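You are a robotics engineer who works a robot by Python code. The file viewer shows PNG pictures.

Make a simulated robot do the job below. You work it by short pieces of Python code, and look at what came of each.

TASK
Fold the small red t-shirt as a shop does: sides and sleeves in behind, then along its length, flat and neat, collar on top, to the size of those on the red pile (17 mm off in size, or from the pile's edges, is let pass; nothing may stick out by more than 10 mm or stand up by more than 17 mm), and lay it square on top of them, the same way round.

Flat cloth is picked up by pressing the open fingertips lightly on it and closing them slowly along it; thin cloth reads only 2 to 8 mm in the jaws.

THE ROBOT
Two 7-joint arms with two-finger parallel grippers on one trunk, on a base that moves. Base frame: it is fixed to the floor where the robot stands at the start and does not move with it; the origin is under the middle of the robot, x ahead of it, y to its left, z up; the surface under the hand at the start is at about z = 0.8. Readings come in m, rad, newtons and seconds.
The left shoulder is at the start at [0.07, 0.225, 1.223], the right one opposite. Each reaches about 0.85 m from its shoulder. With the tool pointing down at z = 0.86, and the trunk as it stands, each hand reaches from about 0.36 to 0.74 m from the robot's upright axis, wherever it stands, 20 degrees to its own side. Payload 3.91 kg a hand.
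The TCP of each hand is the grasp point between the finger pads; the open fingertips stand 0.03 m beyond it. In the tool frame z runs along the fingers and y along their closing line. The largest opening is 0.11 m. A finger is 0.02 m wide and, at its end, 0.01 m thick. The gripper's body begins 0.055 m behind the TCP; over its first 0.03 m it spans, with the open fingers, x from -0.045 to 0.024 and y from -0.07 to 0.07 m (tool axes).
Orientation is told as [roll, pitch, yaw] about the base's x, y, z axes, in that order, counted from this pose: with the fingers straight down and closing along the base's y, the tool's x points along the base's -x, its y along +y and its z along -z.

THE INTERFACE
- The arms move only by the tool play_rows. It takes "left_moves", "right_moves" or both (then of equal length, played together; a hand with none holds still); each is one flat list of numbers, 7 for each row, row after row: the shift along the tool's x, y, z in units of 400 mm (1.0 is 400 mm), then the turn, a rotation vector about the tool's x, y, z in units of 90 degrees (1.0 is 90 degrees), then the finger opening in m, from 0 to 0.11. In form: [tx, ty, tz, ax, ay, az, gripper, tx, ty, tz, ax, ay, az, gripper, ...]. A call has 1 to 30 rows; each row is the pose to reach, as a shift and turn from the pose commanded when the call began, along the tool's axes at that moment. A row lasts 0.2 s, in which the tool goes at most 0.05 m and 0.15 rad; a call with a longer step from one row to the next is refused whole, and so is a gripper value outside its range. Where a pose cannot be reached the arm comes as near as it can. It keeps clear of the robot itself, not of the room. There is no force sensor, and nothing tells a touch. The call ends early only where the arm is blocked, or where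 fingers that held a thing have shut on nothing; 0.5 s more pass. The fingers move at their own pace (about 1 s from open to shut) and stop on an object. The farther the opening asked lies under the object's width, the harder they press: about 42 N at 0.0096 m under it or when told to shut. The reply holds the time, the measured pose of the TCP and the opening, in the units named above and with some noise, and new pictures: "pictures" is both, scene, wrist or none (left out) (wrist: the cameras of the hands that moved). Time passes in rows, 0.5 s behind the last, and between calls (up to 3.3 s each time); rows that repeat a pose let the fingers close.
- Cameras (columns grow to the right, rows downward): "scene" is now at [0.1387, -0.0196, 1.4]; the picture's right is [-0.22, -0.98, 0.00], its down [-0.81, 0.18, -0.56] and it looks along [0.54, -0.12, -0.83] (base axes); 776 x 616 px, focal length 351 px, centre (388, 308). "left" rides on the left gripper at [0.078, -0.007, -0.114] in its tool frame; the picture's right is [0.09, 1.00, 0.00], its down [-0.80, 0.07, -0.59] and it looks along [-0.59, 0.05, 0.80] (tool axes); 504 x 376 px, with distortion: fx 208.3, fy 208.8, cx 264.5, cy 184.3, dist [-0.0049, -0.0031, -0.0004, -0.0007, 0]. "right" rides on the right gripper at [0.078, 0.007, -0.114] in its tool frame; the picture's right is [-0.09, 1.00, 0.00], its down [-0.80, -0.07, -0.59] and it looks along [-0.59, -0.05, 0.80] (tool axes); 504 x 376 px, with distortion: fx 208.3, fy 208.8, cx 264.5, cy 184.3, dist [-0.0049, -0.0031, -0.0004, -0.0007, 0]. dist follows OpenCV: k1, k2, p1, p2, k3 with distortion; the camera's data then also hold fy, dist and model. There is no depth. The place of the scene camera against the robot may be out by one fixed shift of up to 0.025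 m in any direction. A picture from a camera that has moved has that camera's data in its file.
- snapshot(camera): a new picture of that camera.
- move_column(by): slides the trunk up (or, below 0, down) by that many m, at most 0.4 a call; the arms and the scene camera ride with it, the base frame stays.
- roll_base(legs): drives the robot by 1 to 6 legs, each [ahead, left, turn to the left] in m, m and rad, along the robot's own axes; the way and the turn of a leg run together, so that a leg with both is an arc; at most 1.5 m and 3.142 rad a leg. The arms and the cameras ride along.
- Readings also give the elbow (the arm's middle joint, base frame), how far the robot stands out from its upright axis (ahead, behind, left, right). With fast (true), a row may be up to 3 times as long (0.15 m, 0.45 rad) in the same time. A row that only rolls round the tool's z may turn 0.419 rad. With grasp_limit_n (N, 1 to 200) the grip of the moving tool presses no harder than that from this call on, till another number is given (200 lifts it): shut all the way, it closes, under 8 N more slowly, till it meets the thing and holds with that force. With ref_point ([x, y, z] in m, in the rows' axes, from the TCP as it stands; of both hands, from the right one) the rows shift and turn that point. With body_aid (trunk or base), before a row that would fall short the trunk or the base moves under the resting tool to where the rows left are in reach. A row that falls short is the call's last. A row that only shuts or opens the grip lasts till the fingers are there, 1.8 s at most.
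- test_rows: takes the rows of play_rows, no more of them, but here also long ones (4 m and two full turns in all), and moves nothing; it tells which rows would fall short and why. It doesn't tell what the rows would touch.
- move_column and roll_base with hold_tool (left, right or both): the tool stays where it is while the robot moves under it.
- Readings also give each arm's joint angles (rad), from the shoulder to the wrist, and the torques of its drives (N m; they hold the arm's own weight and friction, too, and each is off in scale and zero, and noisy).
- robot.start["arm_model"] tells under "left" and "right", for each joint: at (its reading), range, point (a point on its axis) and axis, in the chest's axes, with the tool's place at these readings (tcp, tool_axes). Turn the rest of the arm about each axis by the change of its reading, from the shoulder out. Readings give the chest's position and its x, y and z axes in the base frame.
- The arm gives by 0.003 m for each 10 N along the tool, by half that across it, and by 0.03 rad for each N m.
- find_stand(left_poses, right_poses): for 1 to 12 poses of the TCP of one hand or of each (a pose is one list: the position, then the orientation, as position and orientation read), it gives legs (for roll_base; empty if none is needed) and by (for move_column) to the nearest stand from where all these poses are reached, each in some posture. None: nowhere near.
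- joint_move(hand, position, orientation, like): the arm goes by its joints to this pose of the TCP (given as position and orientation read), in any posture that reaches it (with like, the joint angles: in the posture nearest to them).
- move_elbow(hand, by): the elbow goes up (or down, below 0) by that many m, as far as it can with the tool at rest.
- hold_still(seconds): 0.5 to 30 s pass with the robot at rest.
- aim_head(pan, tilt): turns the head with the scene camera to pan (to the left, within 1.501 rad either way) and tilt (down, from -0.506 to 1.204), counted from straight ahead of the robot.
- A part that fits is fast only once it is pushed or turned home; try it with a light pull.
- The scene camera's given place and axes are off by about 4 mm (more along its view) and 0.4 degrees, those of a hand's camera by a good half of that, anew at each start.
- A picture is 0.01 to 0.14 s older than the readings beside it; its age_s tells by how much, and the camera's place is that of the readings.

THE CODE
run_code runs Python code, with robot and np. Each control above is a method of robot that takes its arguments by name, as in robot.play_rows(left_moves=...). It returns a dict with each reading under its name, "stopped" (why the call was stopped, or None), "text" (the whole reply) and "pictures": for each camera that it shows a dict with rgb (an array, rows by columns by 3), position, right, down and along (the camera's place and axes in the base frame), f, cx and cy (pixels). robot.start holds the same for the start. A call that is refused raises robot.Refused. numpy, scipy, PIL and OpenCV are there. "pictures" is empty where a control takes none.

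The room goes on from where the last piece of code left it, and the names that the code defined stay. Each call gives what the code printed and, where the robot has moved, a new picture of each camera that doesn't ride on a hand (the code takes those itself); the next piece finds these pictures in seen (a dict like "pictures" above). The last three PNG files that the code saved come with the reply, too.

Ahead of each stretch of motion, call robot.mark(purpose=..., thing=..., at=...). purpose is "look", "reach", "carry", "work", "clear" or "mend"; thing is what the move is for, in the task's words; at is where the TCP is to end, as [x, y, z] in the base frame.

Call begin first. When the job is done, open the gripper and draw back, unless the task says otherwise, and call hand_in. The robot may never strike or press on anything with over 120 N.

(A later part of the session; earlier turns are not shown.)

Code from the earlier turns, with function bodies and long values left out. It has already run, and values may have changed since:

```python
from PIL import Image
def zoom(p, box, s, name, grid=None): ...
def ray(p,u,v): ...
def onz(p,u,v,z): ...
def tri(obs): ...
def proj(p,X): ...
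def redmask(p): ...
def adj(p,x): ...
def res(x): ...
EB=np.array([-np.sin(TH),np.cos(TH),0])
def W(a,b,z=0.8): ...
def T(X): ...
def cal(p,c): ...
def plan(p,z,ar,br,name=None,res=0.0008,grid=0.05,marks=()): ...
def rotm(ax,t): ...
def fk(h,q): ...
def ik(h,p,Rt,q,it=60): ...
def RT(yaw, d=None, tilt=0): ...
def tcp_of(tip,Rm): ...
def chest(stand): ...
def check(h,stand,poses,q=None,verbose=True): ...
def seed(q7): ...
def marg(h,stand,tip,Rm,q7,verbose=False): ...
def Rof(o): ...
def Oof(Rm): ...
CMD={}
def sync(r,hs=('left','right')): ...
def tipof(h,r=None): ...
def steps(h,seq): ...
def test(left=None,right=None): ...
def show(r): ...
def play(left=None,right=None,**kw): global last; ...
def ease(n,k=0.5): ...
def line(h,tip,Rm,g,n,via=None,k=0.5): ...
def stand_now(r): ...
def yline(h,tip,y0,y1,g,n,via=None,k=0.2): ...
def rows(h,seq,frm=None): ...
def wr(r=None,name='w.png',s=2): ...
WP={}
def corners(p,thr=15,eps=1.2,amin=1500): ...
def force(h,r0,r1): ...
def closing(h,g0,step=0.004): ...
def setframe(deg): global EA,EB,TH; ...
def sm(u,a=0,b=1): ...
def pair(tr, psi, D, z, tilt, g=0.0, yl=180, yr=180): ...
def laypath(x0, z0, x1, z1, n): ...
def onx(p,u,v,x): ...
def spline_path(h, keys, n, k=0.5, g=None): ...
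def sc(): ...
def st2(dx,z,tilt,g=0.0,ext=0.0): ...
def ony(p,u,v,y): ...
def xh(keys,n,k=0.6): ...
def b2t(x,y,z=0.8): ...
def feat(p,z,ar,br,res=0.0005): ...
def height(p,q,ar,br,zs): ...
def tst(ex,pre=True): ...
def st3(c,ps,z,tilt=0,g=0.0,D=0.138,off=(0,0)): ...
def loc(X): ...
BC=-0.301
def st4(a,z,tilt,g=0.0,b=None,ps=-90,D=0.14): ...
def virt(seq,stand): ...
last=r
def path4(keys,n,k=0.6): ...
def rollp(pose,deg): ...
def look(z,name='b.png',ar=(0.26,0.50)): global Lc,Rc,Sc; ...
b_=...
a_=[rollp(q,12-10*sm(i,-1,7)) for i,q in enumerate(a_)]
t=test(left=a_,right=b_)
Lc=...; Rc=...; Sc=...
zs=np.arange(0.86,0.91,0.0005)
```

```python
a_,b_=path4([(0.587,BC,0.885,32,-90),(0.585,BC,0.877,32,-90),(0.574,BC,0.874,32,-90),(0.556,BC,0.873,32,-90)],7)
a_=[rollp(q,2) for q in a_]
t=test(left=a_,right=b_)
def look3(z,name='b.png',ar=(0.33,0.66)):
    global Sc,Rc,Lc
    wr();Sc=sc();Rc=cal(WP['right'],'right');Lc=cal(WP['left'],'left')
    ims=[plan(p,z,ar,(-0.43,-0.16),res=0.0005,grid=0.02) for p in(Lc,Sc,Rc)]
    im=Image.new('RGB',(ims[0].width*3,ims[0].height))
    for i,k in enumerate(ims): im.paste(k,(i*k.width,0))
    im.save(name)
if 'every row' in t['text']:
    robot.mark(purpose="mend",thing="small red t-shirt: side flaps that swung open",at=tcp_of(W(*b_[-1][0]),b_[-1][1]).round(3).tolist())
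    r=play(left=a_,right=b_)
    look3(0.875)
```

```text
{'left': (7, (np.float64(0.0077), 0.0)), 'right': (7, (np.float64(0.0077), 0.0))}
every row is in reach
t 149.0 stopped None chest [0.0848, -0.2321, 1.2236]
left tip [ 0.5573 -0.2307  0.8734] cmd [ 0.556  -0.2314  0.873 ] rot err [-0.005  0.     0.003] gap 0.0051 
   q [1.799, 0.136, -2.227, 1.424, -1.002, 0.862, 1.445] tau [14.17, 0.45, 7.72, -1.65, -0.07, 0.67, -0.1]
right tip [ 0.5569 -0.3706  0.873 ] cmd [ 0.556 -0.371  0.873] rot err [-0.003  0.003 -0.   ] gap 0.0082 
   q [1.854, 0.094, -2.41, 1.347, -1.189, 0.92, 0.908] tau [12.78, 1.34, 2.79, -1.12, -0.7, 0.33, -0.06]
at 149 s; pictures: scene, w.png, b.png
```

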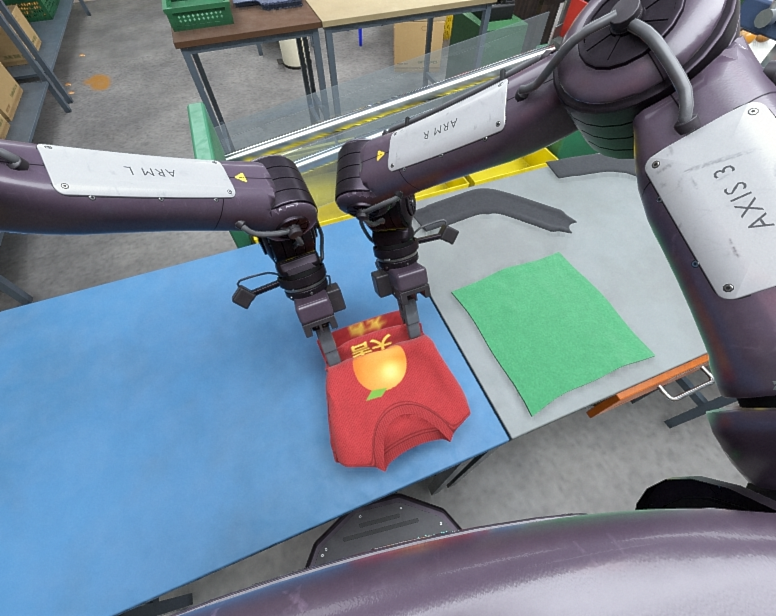

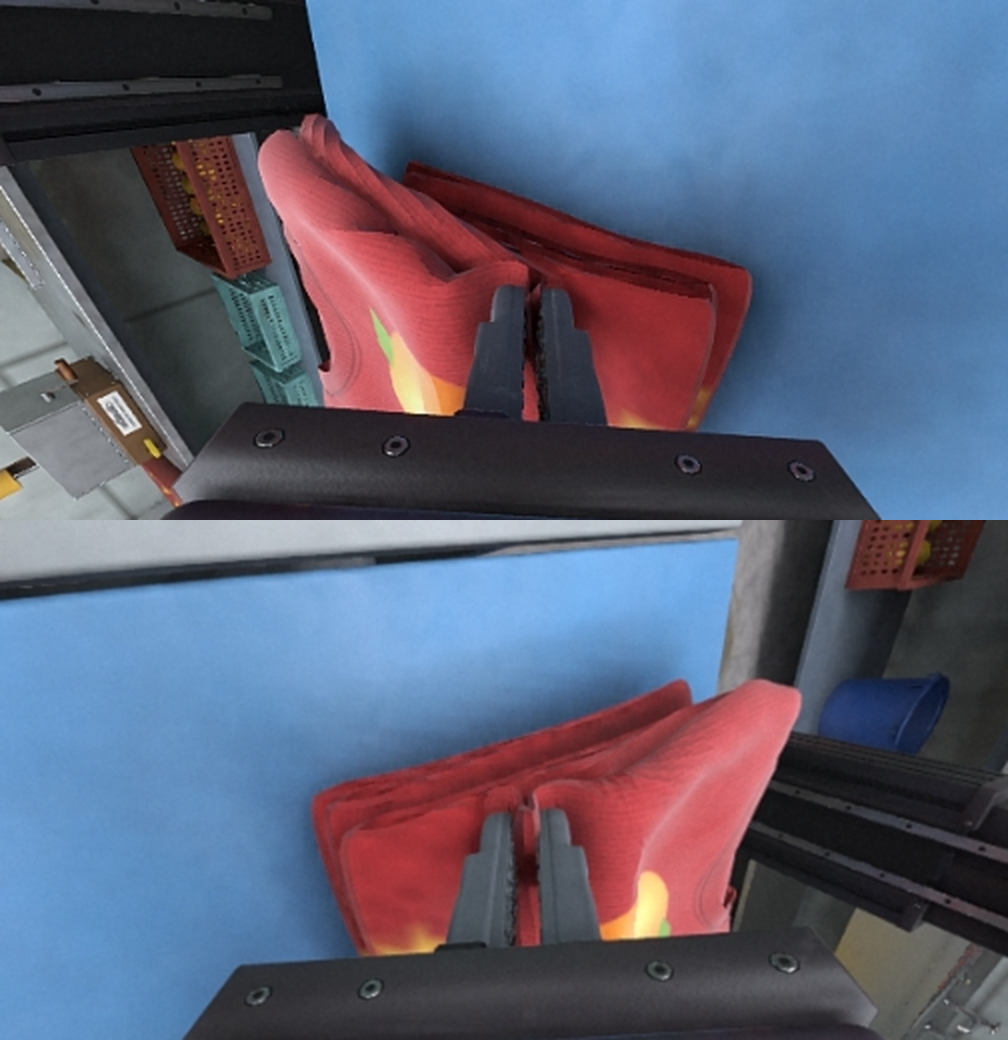

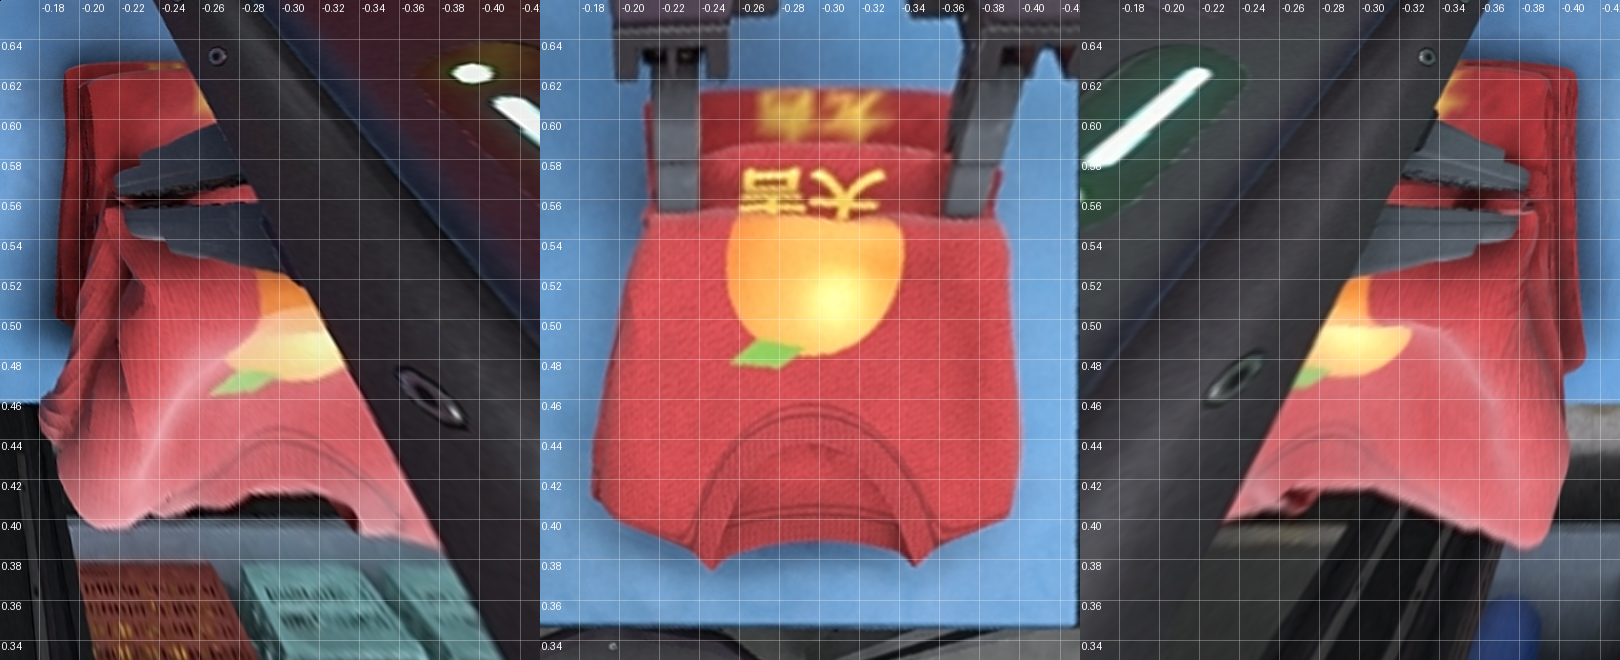

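```python
a1,b1=path4([(0.556,BC,0.873,32,-90),(0.553,BC,0.91,31,-90),(0.495,BC,0.975,29,-90),(0.425,BC,1.037,28,-90),(0.385,BC,1.048,28,-90),(0.368,BC,1.04,28,-90)],14,k=0.8)
a2,b2=path4([(0.368,BC,1.04,28,-90),(0.378,BC,1.025,28,-90),(0.42,BC,1.008,28,-90),(0.468,BC,0.963,29,-90),(0.518,BC,0.913,31,-90),(0.558,BC,0.873,32,-90)],16,k=0.8)
a_=[rollp(q,2) for q in a1+a2];b_=b1+b2
t=test(left=a_,right=b_)
if 'every row' in t['text']:
    r=play(left=a_,right=b_)
    look3(0.87)
```

```text
{'left': (30, (np.float64(0.0303), 0.012)), 'right': (30, (np.float64(0.0303), 0.012))}
every row is in reach
t 155.6 stopped None chest [0.0836, -0.2318, 1.2234]
left tip [ 0.5582 -0.2309  0.8735] cmd [ 0.558  -0.2314  0.873 ] rot err [-0.004  0.005 -0.   ] gap 0.0053 
   q [1.794, 0.127, -2.227, 1.407, -1.012, 0.874, 1.428] tau [14.88, 1.48, 6.35, -3.7, -0.08, -0.45, -0.02]
right tip [ 0.5578 -0.3707  0.8734] cmd [ 0.558 -0.371  0.873] rot err [-0.    -0.     0.003] gap 0.0083 
   q [1.862, 0.084, -2.429, 1.347, -1.164, 0.935, 0.915] tau [13.19, 0.6, 3.2, -2.03, -0.42, -0.01, 0.01]
at 157 s; pictures: scene, w.png, b.png
```

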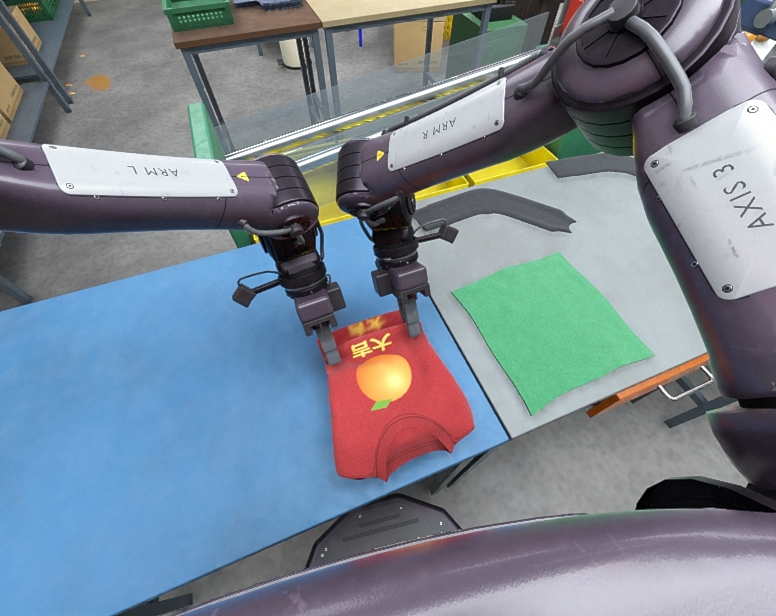

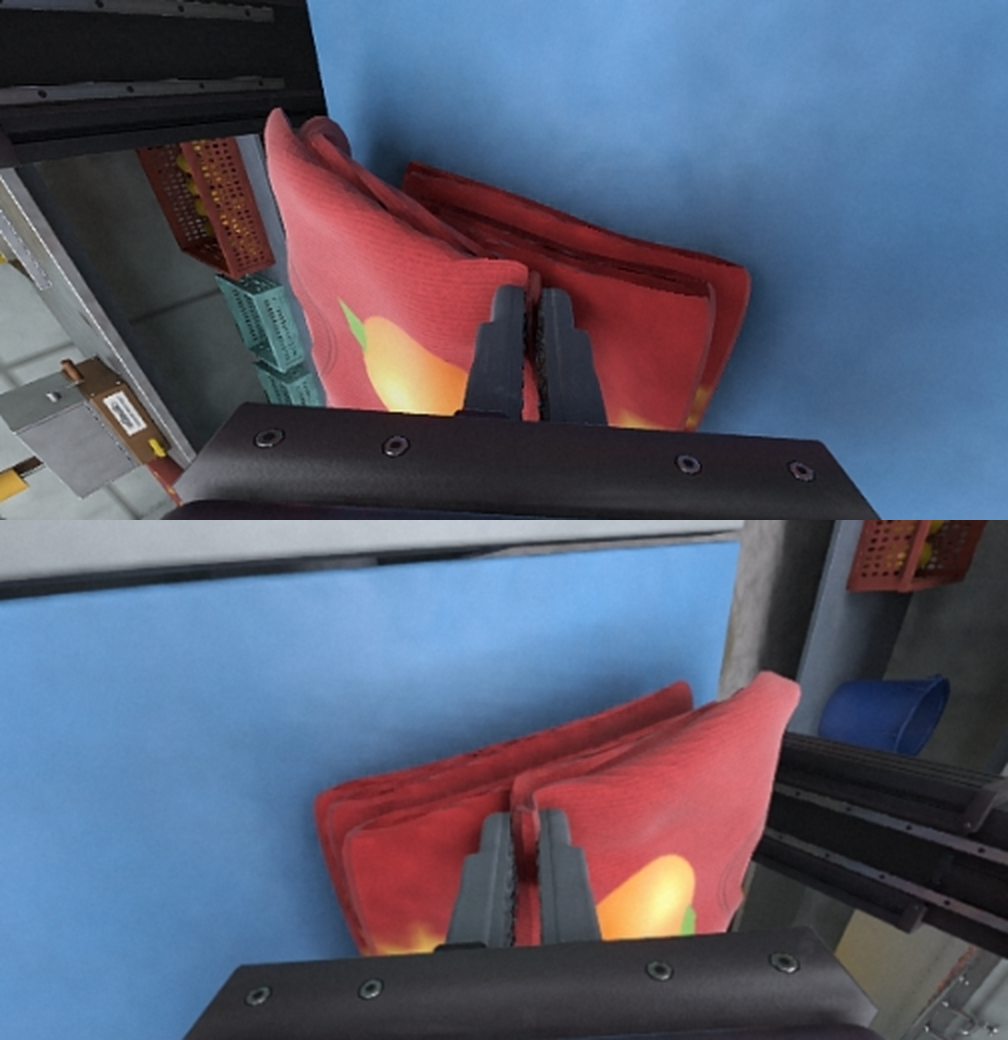

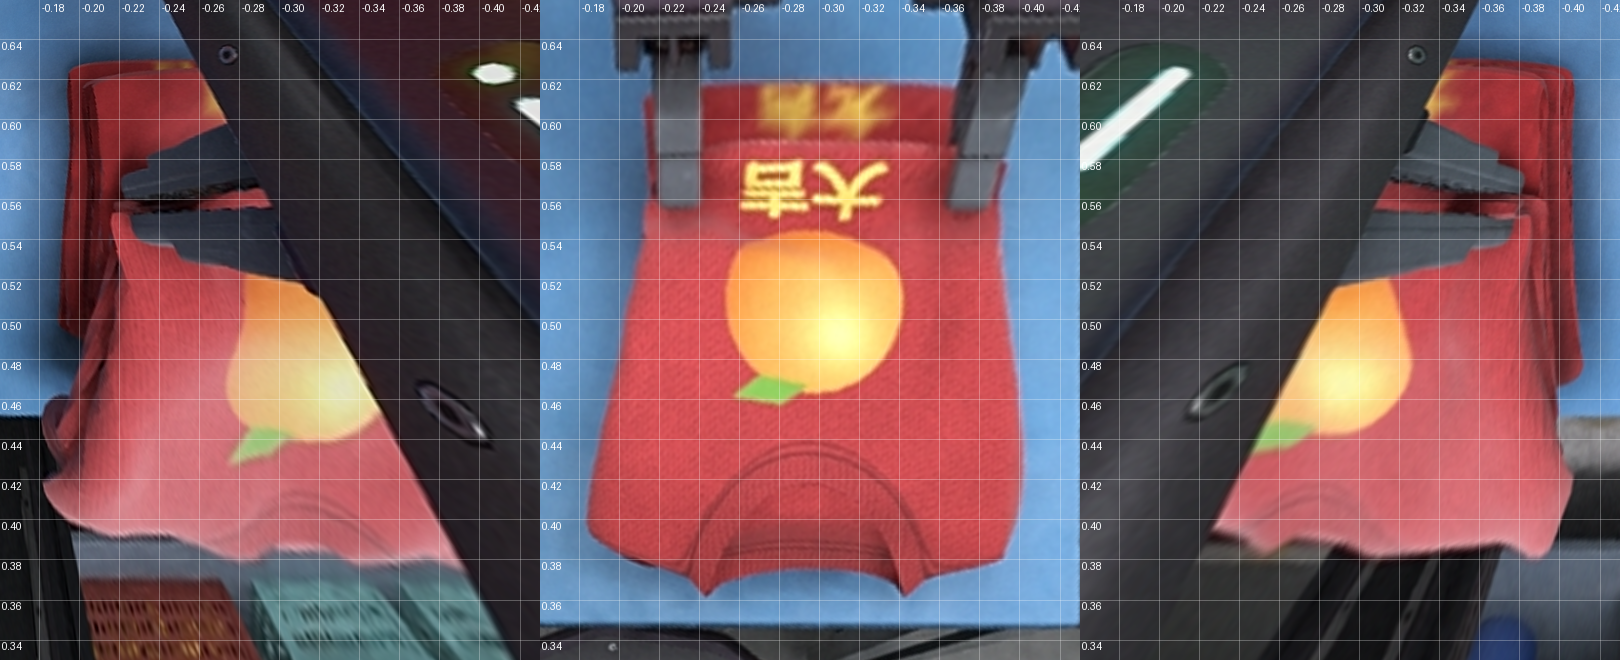

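```python
cur=stand_now(last);print(cur)
BN=-0.298
def rp(a,z,tilt,g=0.0,b=None): return (np.array([a,BN if b is None else b,z]),RT(90,180,tilt) if tilt else RT(90),g)
def lp(a,b,z,roll,g=0.11): return (np.array([a,b,z]),RT(-90,90,roll),g)
def virt1(seq,stand):
    c1,R1_=chest(stand);c0,R0c=chest(cur);M=R0c@R1_.T
    return [(T(c0+M@(W(*t)-c1)),M@Rm,g) for t,Rm,g in seq]
for back in(0.10,0.13,0.16):
    stn=(cur[0]-back,cur[1],cur[2],cur[3])
    rs=[rp(0.60-back,0.93,0.01,b=-0.36),rp(0.39,0.93,30),rp(0.345,0.88,50),rp(0.36,0.866,55),rp(0.409,0.866,55),rp(0.43,0.92,50),rp(0.48,0.99,40),rp(0.55,1.05,30),rp(0.625,1.08,20),rp(0.55,1.03,35),rp(0.48,0.94,50),rp(0.44,0.87,60),rp(0.39,0.88,60)]
    ls=[lp(0.60-back,-0.2,0.93,5),lp(0.5,-0.12,0.97,25)]+[lp(0.5,-0.10,0.98,35)]*(len(rs)-2)
    print(back);test(left=virt1(ls,stn),right=virt1(rs,stn))
```

```text
(np.float64(0.1554838659971106), np.float64(-0.18784327639448709), np.float64(-8.83543911069815), np.float64(1.2234))
0.1
{'left': (13, (np.float64(0.0975), 0.561)), 'right': (13, (np.float64(0.1396), 0.559))}
right hand would fall short: row 3, 4, 5, 6, 12, 13 (row 3: the arm would meet the robot's body; short by 0.06 m and 0.262 rad; another posture of the arm reaches the last pose; with body_aid the robot looks for a place from which the rows are in reach)
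0.13
{'left': (13, (np.float64(0.102), 0.561)), 'right': (13, (np.float64(0.1217), 0.559))}
right hand would fall short: row 3, 4, 5, 12, 13 (row 3: the arm would meet the robot's body; short by 0.04 m and 0.192 rad; another posture of the arm reaches the last pose; with body_aid the robot looks for a place from which the rows are in reach)
0.16
{'left': (13, (np.float64(0.1145), 0.561)), 'right': (13, (np.float64(0.1217), 0.559))}
right hand would fall short: row 3, 4 (row 3: the arm would meet the robot's body; short by 0.017 m and 0.07 rad; another posture of the arm reaches the last pose; with body_aid the robot looks for a place from which the rows are in reach)
at 158 s; pictures: scene
```

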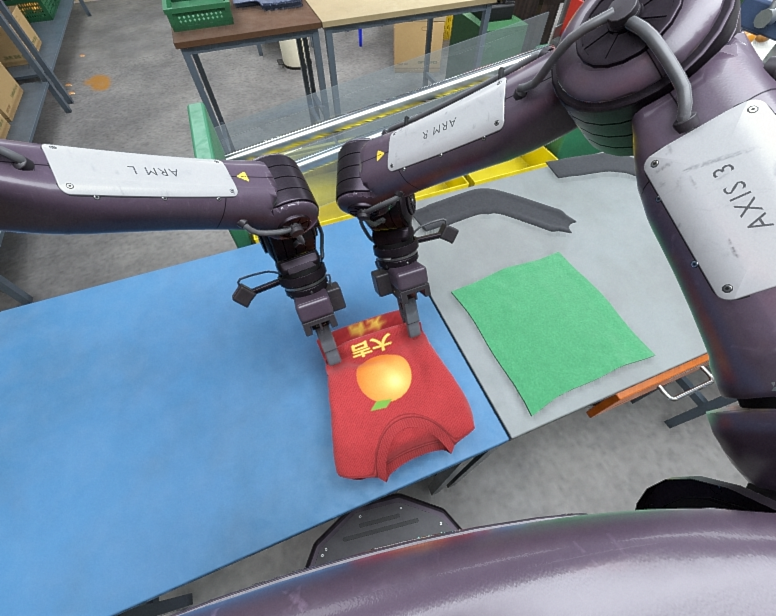

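```python
for back,db in((0.19,0),(0.21,0),(0.19,0.04)):
    stn=(cur[0]-back,cur[1]+db,cur[2],cur[3])
    rs=[rp(0.60-back,0.93,0.01,b=-0.36),rp(0.38,0.92,30),rp(0.345,0.88,50),rp(0.35,0.866,55),rp(0.409,0.866,55),rp(0.43,0.92,50),rp(0.48,0.99,40),rp(0.55,1.05,30),rp(0.635,1.085,25),rp(0.55,1.03,35),rp(0.48,0.94,50),rp(0.43,0.87,62),rp(0.38,0.88,62)]
    ls=[lp(0.60-back,-0.2,0.93,5),lp(0.48,-0.12,0.97,25)]+[lp(0.5,-0.10,0.98,35)]*(len(rs)-2)
    print(back,db);test(left=virt1(ls,stn),right=virt1(rs,stn))
ims=[plan(p,0.0,(-1.6,0.3),(-1.2,0.7),res=0.003,grid=0.2) for p in(Lc,Rc)]
im=Image.new('RGB',(ims[0].width*2,ims[0].height))
for i,k in enumerate(ims): im.paste(k,(i*k.width,0))
im.save('a.png')
```

```text
0.19 0
{'left': (13, (np.float64(0.12), 0.561)), 'right': (13, (np.float64(0.1217), 0.559))}
right hand would fall short: row 4 (row 4: the arm would meet the robot's body; short by 0.012 m and 0.07 rad; another posture of the arm reaches the last pose; with body_aid the robot looks for a place from which the rows are in reach)
0.21 0
{'left': (13, (np.float64(0.1327), 0.561)), 'right': (13, (np.float64(0.1217), 0.559))}
every row is in reach
0.19 0.04
{'left': (13, (np.float64(0.12), 0.561)), 'right': (13, (np.float64(0.1217), 0.559))}
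every row is in reach
at 158 s; pictures: scene, a.png
```

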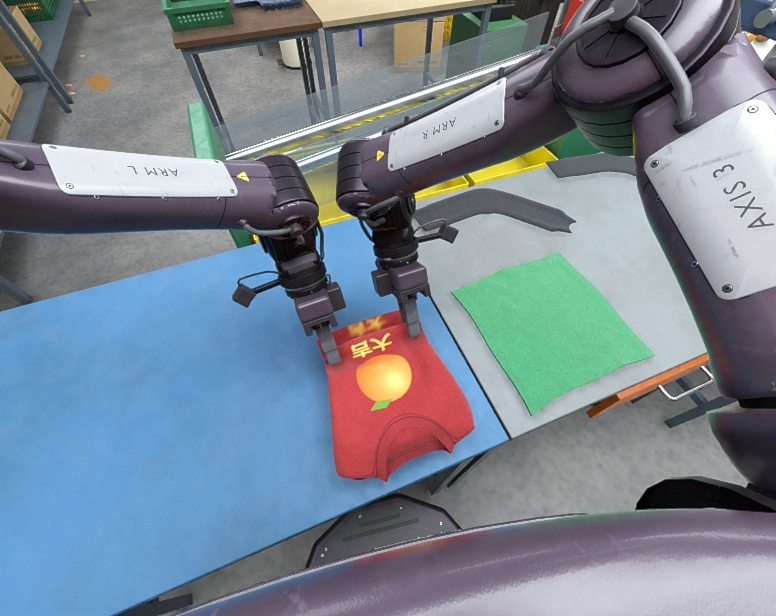

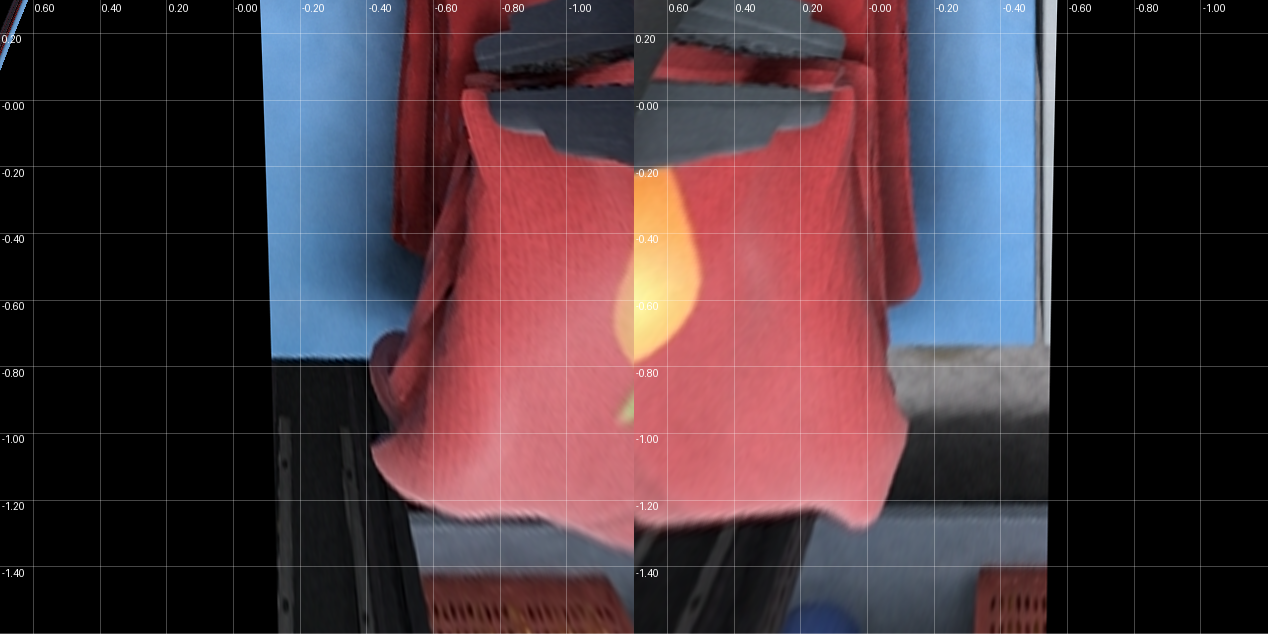

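```python
sq={}
for h in('left','right'):
    t0=tipof(h);R0h=CMD[h][1];yw=-91 if h=='left' else 90
    keys=[(t0+[0.013,0,0.011],RT(yw,0,26),0.025),(t0+[0.028,0,0.03],RT(yw,0,18),0.025),(t0+[0.033,0,0.055],RT(yw,0,10),0.025)]
    keys+=[(np.array([0.63,-0.16,0.975]),RT(-90,90,22),0.11)] if h=='left' else [(np.array([0.59,-0.36,0.955]),RT(90,180,10),0.07)]
    sq[h]=[(t0,R0h,0.025)]+spline_path(h,keys,13,g=0.025)
t=test(**sq)
if 'every row' in t['text']:
    robot.mark(purpose="mend",thing="small red t-shirt: new grip at the neck",at=W(0.385,BN,0.883).round(3).tolist())
    r=play(**sq)
    Sc=sc();im1=plan(Sc,0.875,(0.33,0.66),(-0.43,-0.16),res=0.0004,grid=0.02);im1.save('a.png')
    if not r['stopped']:
        r=robot.roll_base(legs=[[-0.2038,0.0088,0.0]]);last=r;sync(r);show(r);cur=stand_now(r);print(cur)
        wr()
```

```text
{'left': (14, (np.float64(0.0171), 0.079)), 'right': (14, (np.float64(0.0119), 0.083))}
every row is in reach
t 161.5 stopped None chest [0.084, -0.2311, 1.2228]
left tip [ 0.6298 -0.1586  0.9746] cmd [ 0.63  -0.16   0.975] rot err [-0.001 -0.002  0.004] gap 0.1097 
   q [2.142, 0.789, -2.194, 2.004, -0.833, 0.349, 1.421] tau [11.92, -2.41, 10.82, -2.7, 0.51, 0.09, 0.08]
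right tip [ 0.5904 -0.3586  0.9547] cmd [ 0.59  -0.36   0.955] rot err [-0.001 -0.001 -0.   ] gap 0.0695 
   q [2.154, 0.497, -2.166, 2.037, -1.04, 0.152, 1.319] tau [10.53, -0.38, 4.88, -1.55, 0.06, -0.09, -0.07]
t 163.8 stopped None chest [-0.0907, -0.1219, 1.2229]
left tip [ 0.4285 -0.1182  0.9745] cmd [ 0.4285 -0.1182  0.9745] rot err [0. 0. 0.] gap 0.1097 
   q [2.142, 0.787, -2.194, 2.002, -0.833, 0.351, 1.421] tau [11.52, -2.6, 10.18, -2.71, 0.61, 0.09, -0.06]
right tip [ 0.3884 -0.3187  0.9552] cmd [ 0.3884 -0.3187  0.9552] rot err [0. 0. 0.] gap 0.0695 
   q [2.154, 0.497, -2.164, 2.035, -1.042, 0.155, 1.318] tau [10.41, -0.76, 4.73, -1.56, 0.16, -0.1, -0.06]
(np.float64(-0.04626588778930059), np.float64(-0.14594414934961336), np.float64(-9.351101126315891), np.float64(1.2229))
at 164 s; pictures: scene, a.png, w.png
```

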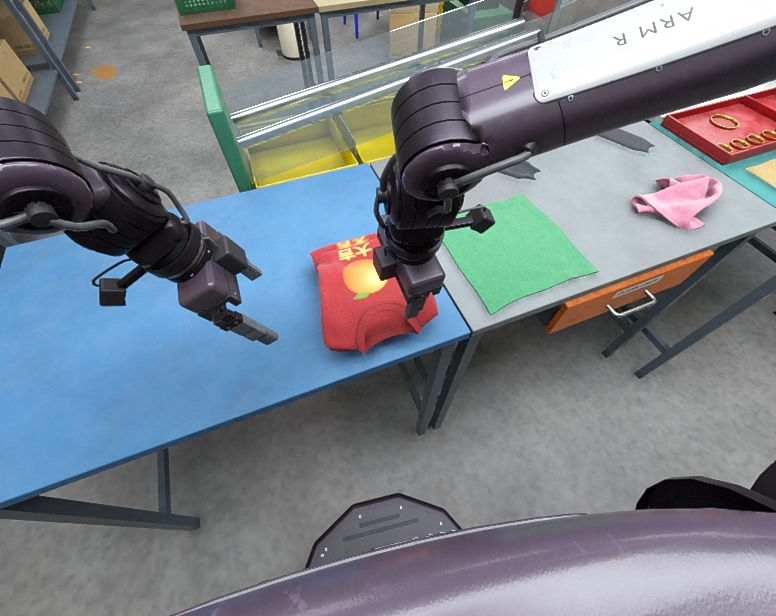

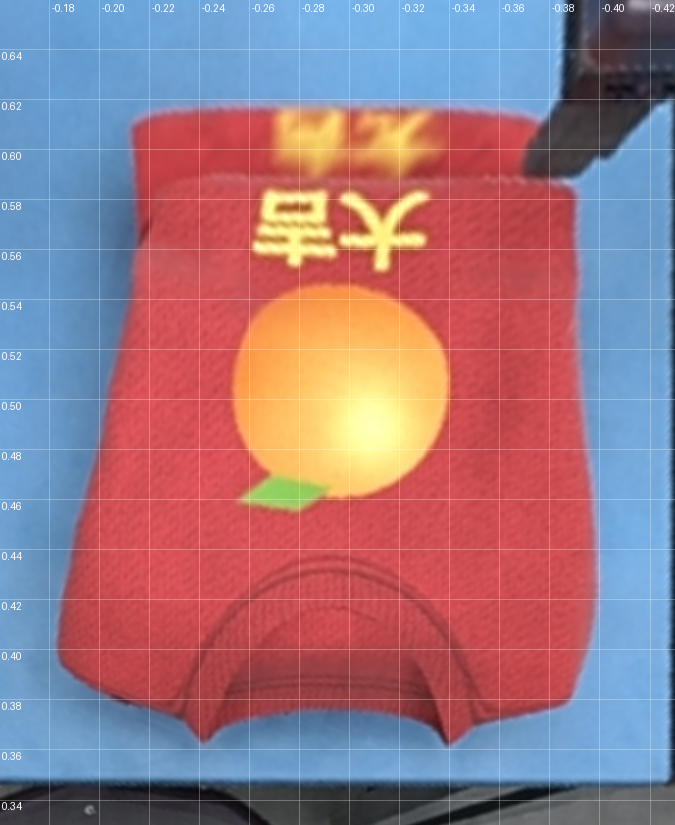

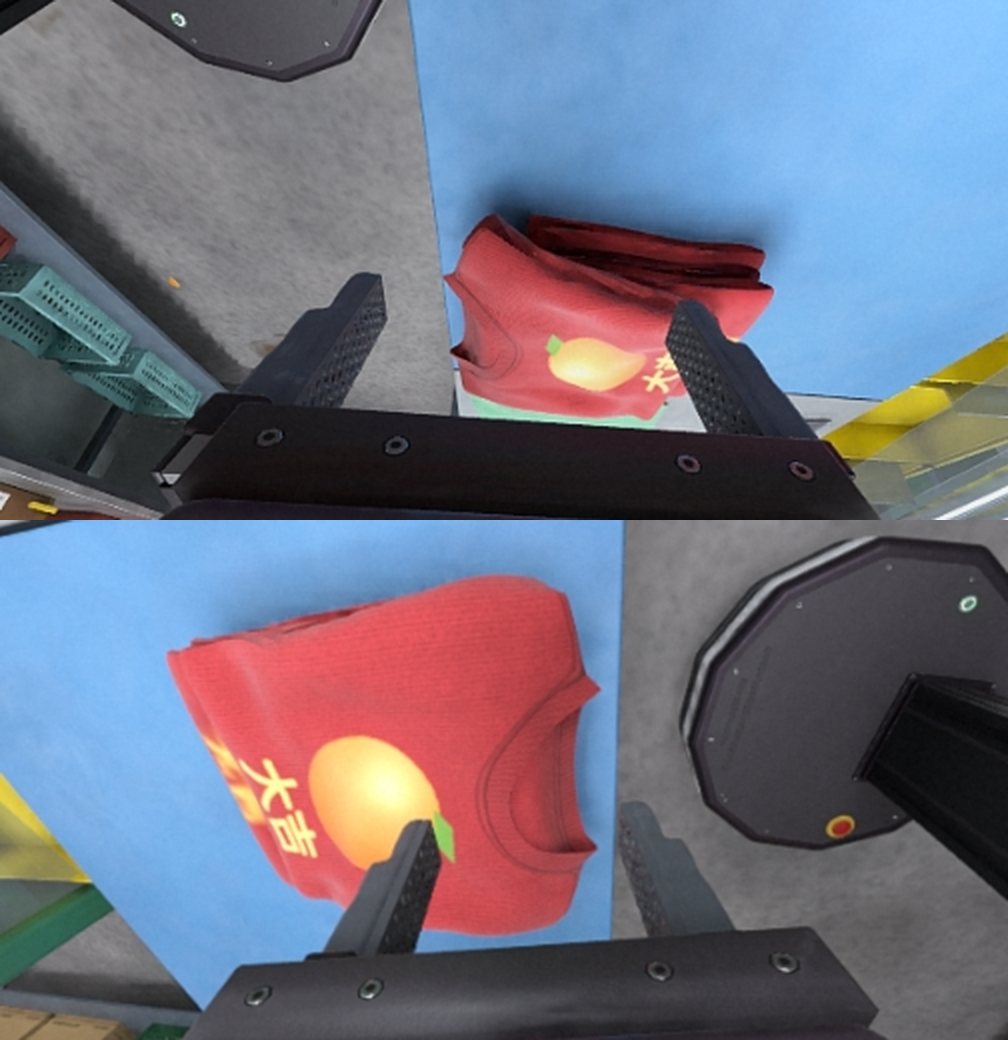

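```python
sr=spline_path('right',[rp(0.355,0.915,35,0.07,b=-0.305),rp(0.34,0.866,55,0.07)],11)
sl=line('left',(0.50,-0.10,0.98),RT(-90,90,35),0.11,11)
t=test(left=sl,right=sr)
if 'every row' in t['text']:
    r=play(left=sl,right=sr)
    wr();Sc=sc();Rc=cal(WP['right'],'right');Lc=cal(WP['left'],'left')
    zoom(WP['right'],(120,30,330,220),6,'a.png',10)
    zoom(WP['left'],(160,60,360,200),6,'c.png',10)
```

```text
{'left': (11, (np.float64(0.0088), 0.026)), 'right': (11, (np.float64(0.0141), 0.094))}
every row is in reach
t 167.1 stopped None chest [-0.0901, -0.1218, 1.2232]
left tip [ 0.4999 -0.1013  0.9802] cmd [ 0.5  -0.1   0.98] rot err [-0.003 -0.002 -0.004] gap 0.1097 
   q [2.0, 0.901, -2.149, 1.763, -0.714, 0.508, 1.18] tau [13.2, -2.99, 12.02, -1.37, 0.76, 0.1, 0.02]
right tip [ 0.3411 -0.2985  0.8656] cmd [ 0.34  -0.298  0.866] rot err [-0.002  0.003  0.002] gap 0.0695 
   q [1.497, 0.421, -2.225, 2.285, -1.264, -1.442, 1.784] tau [9.27, -0.71, 3.74, 2.76, -0.24, -0.77, -0.04]
at 167 s; pictures: scene, w.png, a.png, c.png
```

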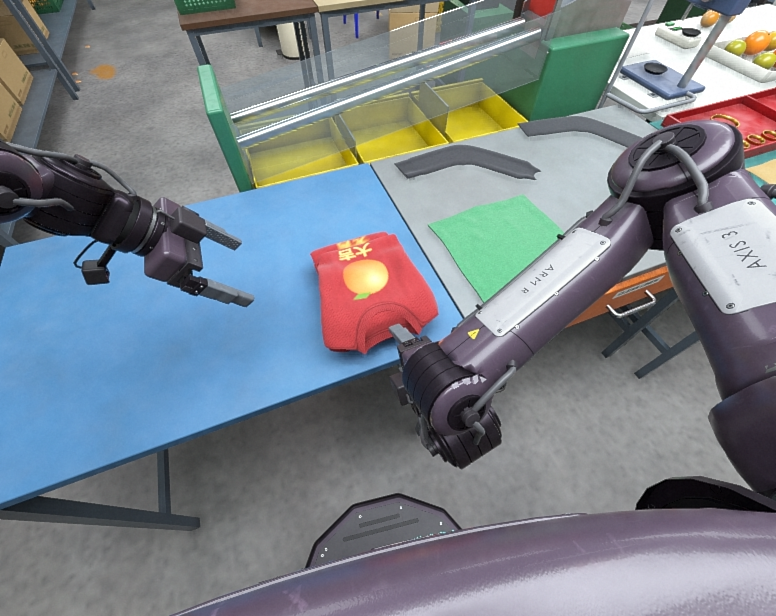

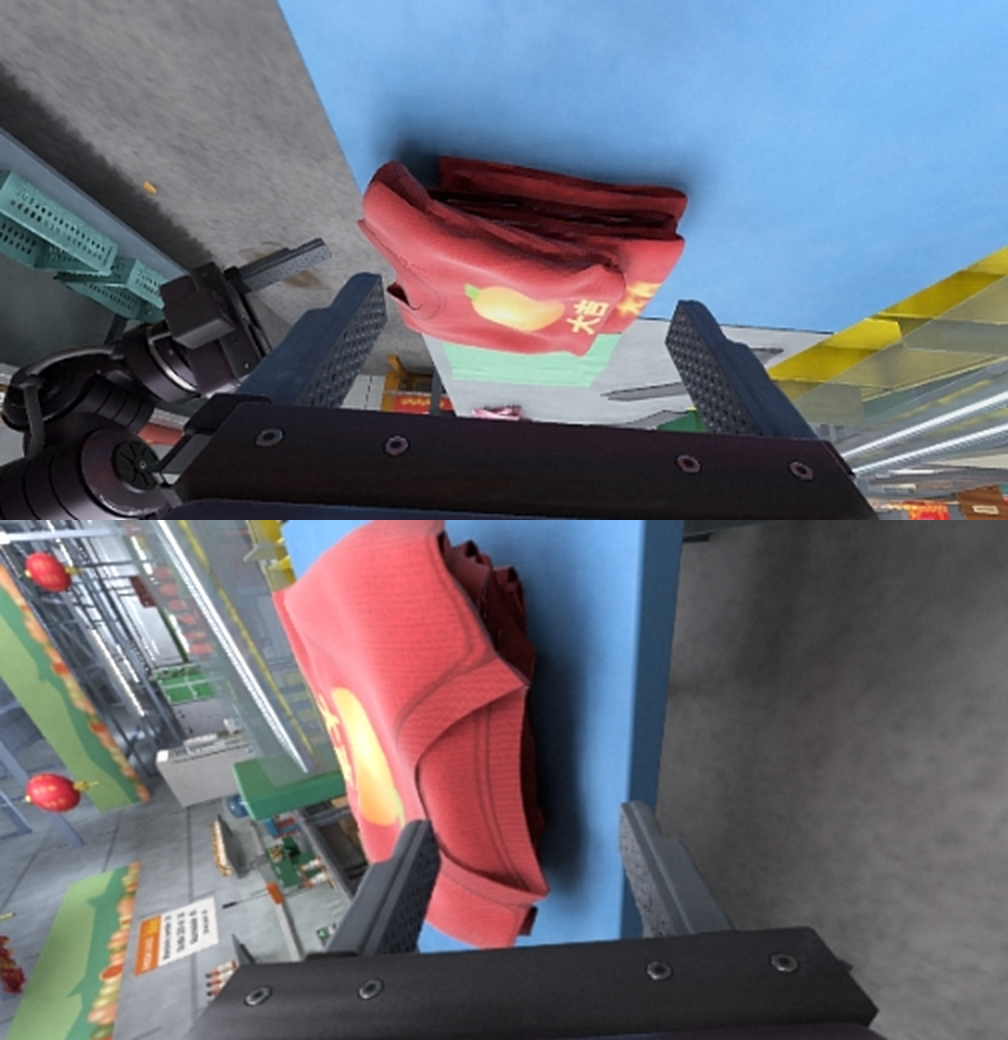

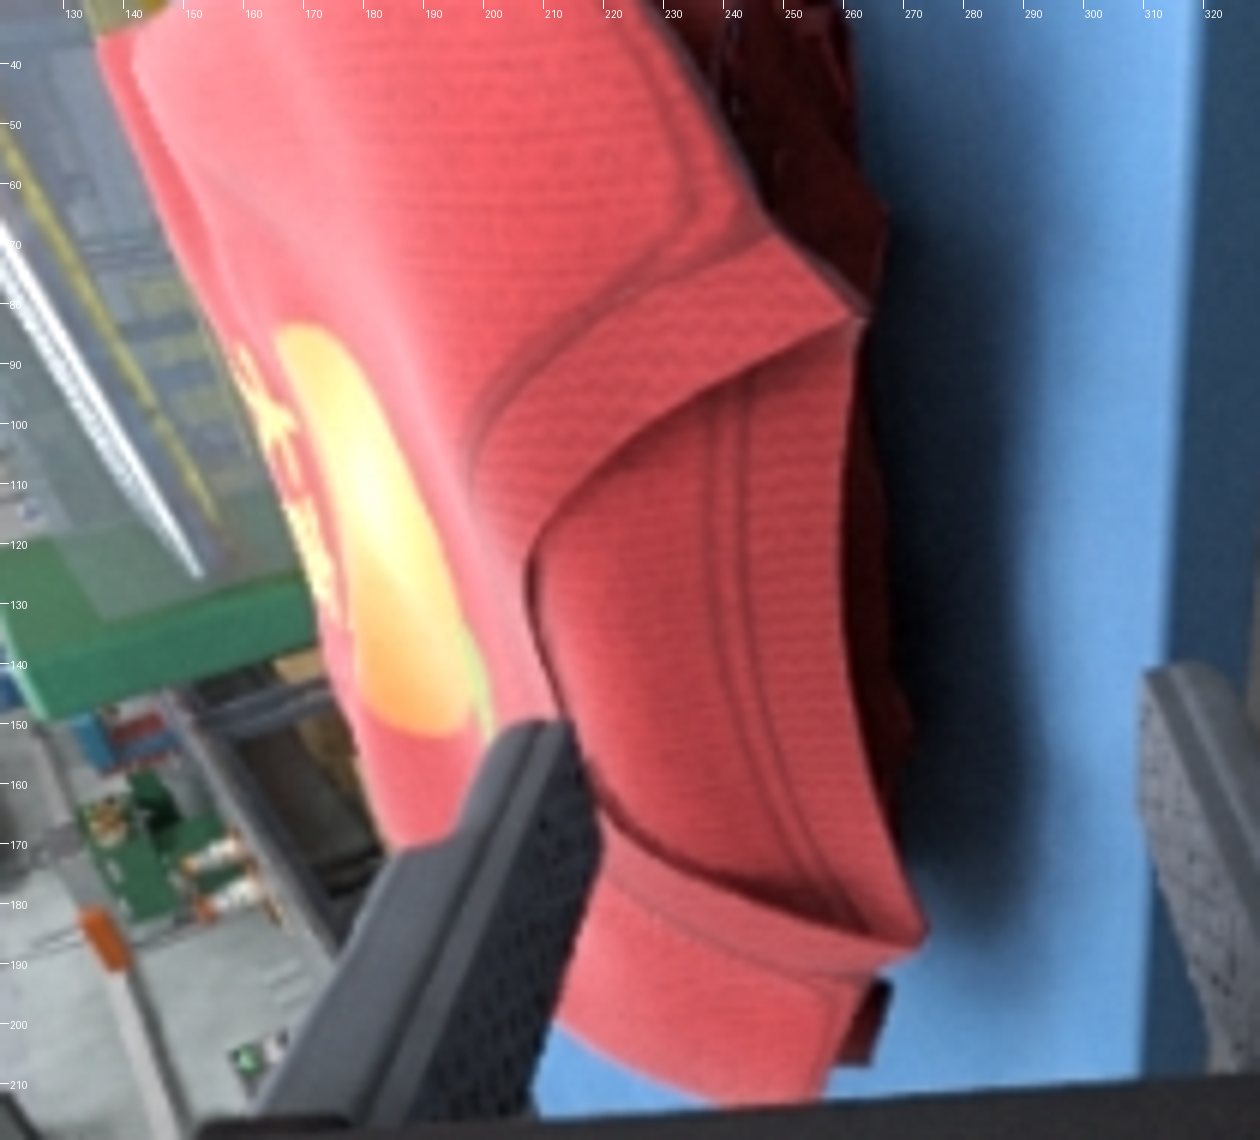

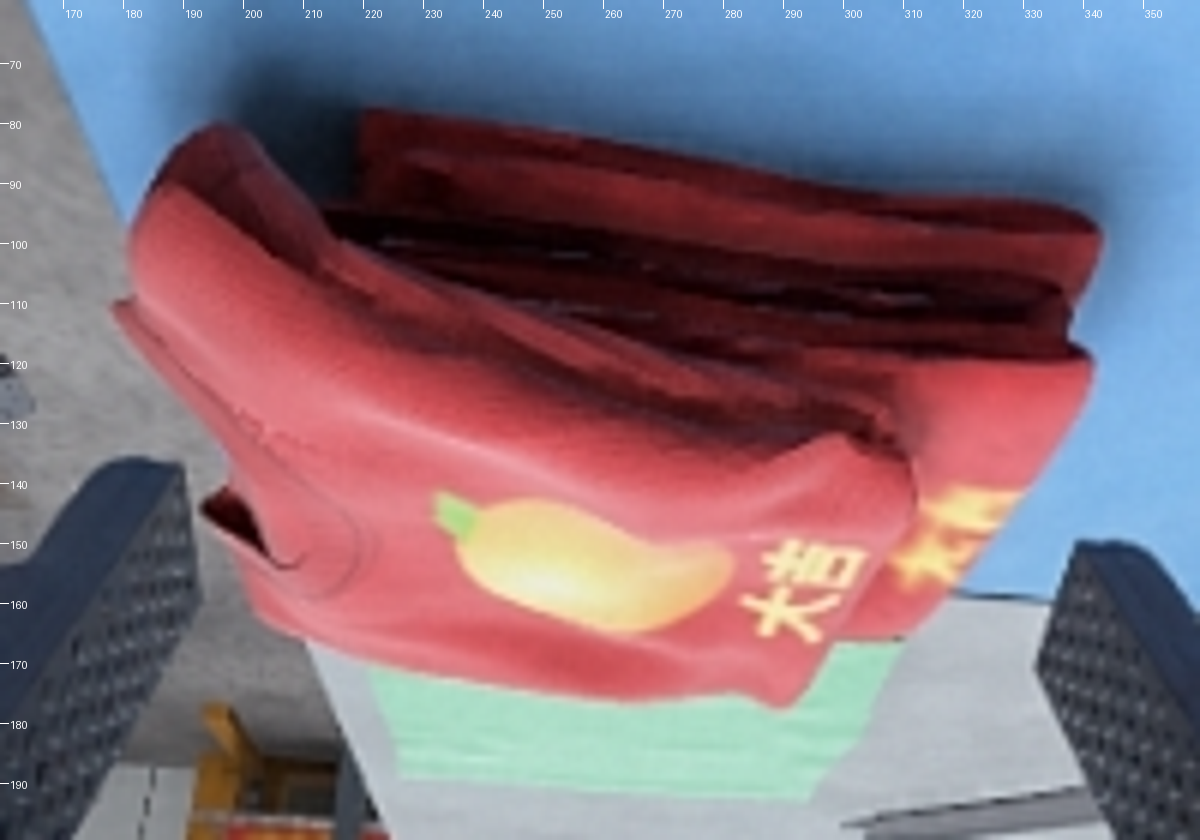

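```python
def onb(p,u,v,b):
    o,d=ray(p,u,v); return T(o+d*(b-o@EB)/(d@EB))
for nm,obs in dict(tipL=[(Rc,274,186),(Lc,178,111)],tipR=[(Rc,263,82),(Lc,193,144)],hemL=[(Rc,265,207),(Lc,195,80)]).items():
    x,e=tri(obs);print(nm,T(x),e)
for uv in[(259.5,120),(260,135),(262,150)]:
    print(uv,[onb(Rc,*uv,b) for b in(-0.31,-0.298,-0.285)])
print(T(Rc['position']))
a=WP['right']['rgb'].astype(float);g=np.clip(255*(a/255)**0.5,0,255)
zoom({'rgb':g},(205,0,300,220),5,'a.png',10)
plan(Sc,0.857,(0.33,0.66),(-0.43,-0.16),'b.png',res=0.0004,grid=0.02);
```

```text
tipL [ 0.3633 -0.2458  0.8431] [0.0005, 0.0005]
tipR [ 0.3629 -0.3463  0.8468] [0.0006, 0.0006]
hemL [ 0.4024 -0.1848  0.8345] [0.002, 0.002]
(259.5, 120) [array([ 0.3835, -0.31  ,  0.8398]), array([ 0.413 , -0.298 ,  0.8212]), array([ 0.4449, -0.285 ,  0.8011])]
(260, 135) [array([ 0.3541, -0.31  ,  0.8592]), array([ 0.3783, -0.298 ,  0.8442]), array([ 0.4045, -0.285 ,  0.8279])]
(262, 150) [array([ 0.3314, -0.31  ,  0.873 ]), array([ 0.3515, -0.298 ,  0.8604]), array([ 0.3733, -0.285 ,  0.8468])]
[ 0.2193 -0.3769  0.9431]
at 167 s; pictures: a.png, b.png
```

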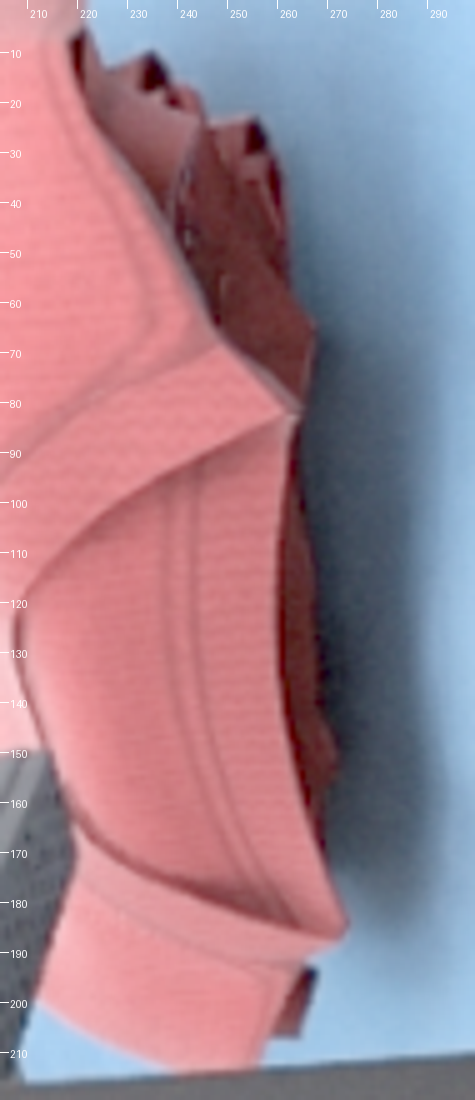

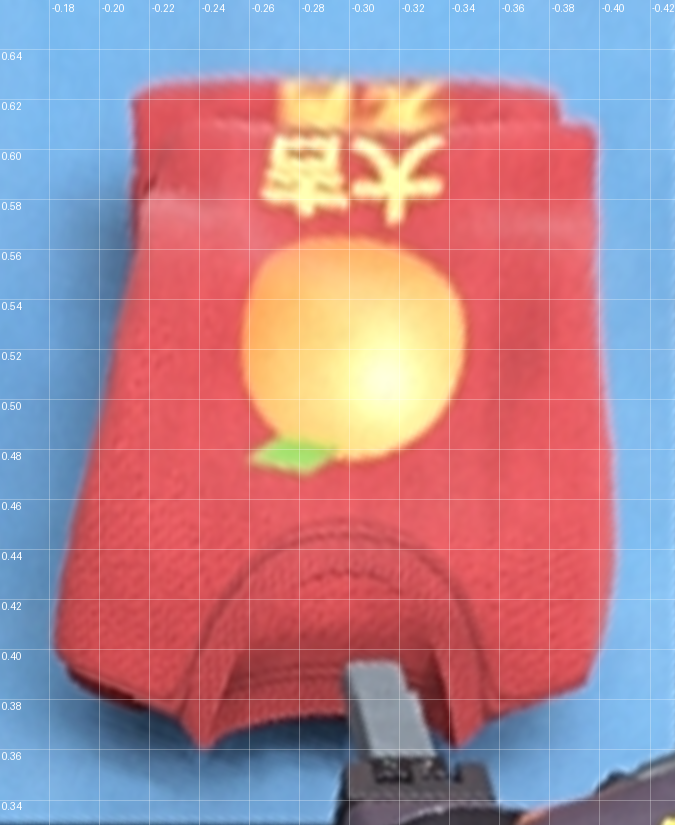

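```python
BN=-0.297
r0=last
sr=spline_path('right',[rp(0.365,0.858,60,0.07),rp(0.39,0.857,64,0.07),rp(0.4155,0.859,65,0.07)],9,k=0.8)
ex=[rp(0.409,0.867,65),rp(0.43,0.92,55),rp(0.48,0.99,42),rp(0.55,1.05,32),rp(0.635,1.085,25)]
t=test(right=sr+ex)
if 'every row' in t['text']:
    r=play(right=sr);print(force('right',r0,r))
    wr();Sc=sc();Rc=cal(WP['right'],'right');Lc=cal(WP['left'],'left')
    zoom({'rgb':255*(WP['right']['rgb']/255)**0.7},(150,30,360,220),5,'a.png',10)
    zoom({'rgb':255*(WP['left']['rgb']/255)**0.7},(130,70,260,190),8,'c.png',10)
```

```text
{'right': (14, (np.float64(0.0974), 0.227))}
every row is in reach
t 169.3 stopped None chest [-0.0899, -0.1217, 1.2232]
left tip [ 0.4997 -0.1015  0.9803] cmd [ 0.5  -0.1   0.98] rot err [-0.003 -0.002 -0.004] gap 0.1097 
   q [2.0, 0.901, -2.149, 1.763, -0.714, 0.506, 1.18] tau [13.34, -2.67, 11.85, -2.01, 0.79, 0.23, -0.01]
right tip [ 0.4162 -0.2971  0.8593] cmd [ 0.4155 -0.297   0.859 ] rot err [-0.004 -0.    -0.   ] gap 0.0695 
   q [1.707, 0.035, -2.545, 2.058, -1.058, -1.388, 2.035] tau [10.81, 0.1, 2.92, 0.94, -0.56, -0.8, -0.05]
[-4.595   1.6792  0.3748]
at 169 s; pictures: scene, w.png, a.png, c.png
```

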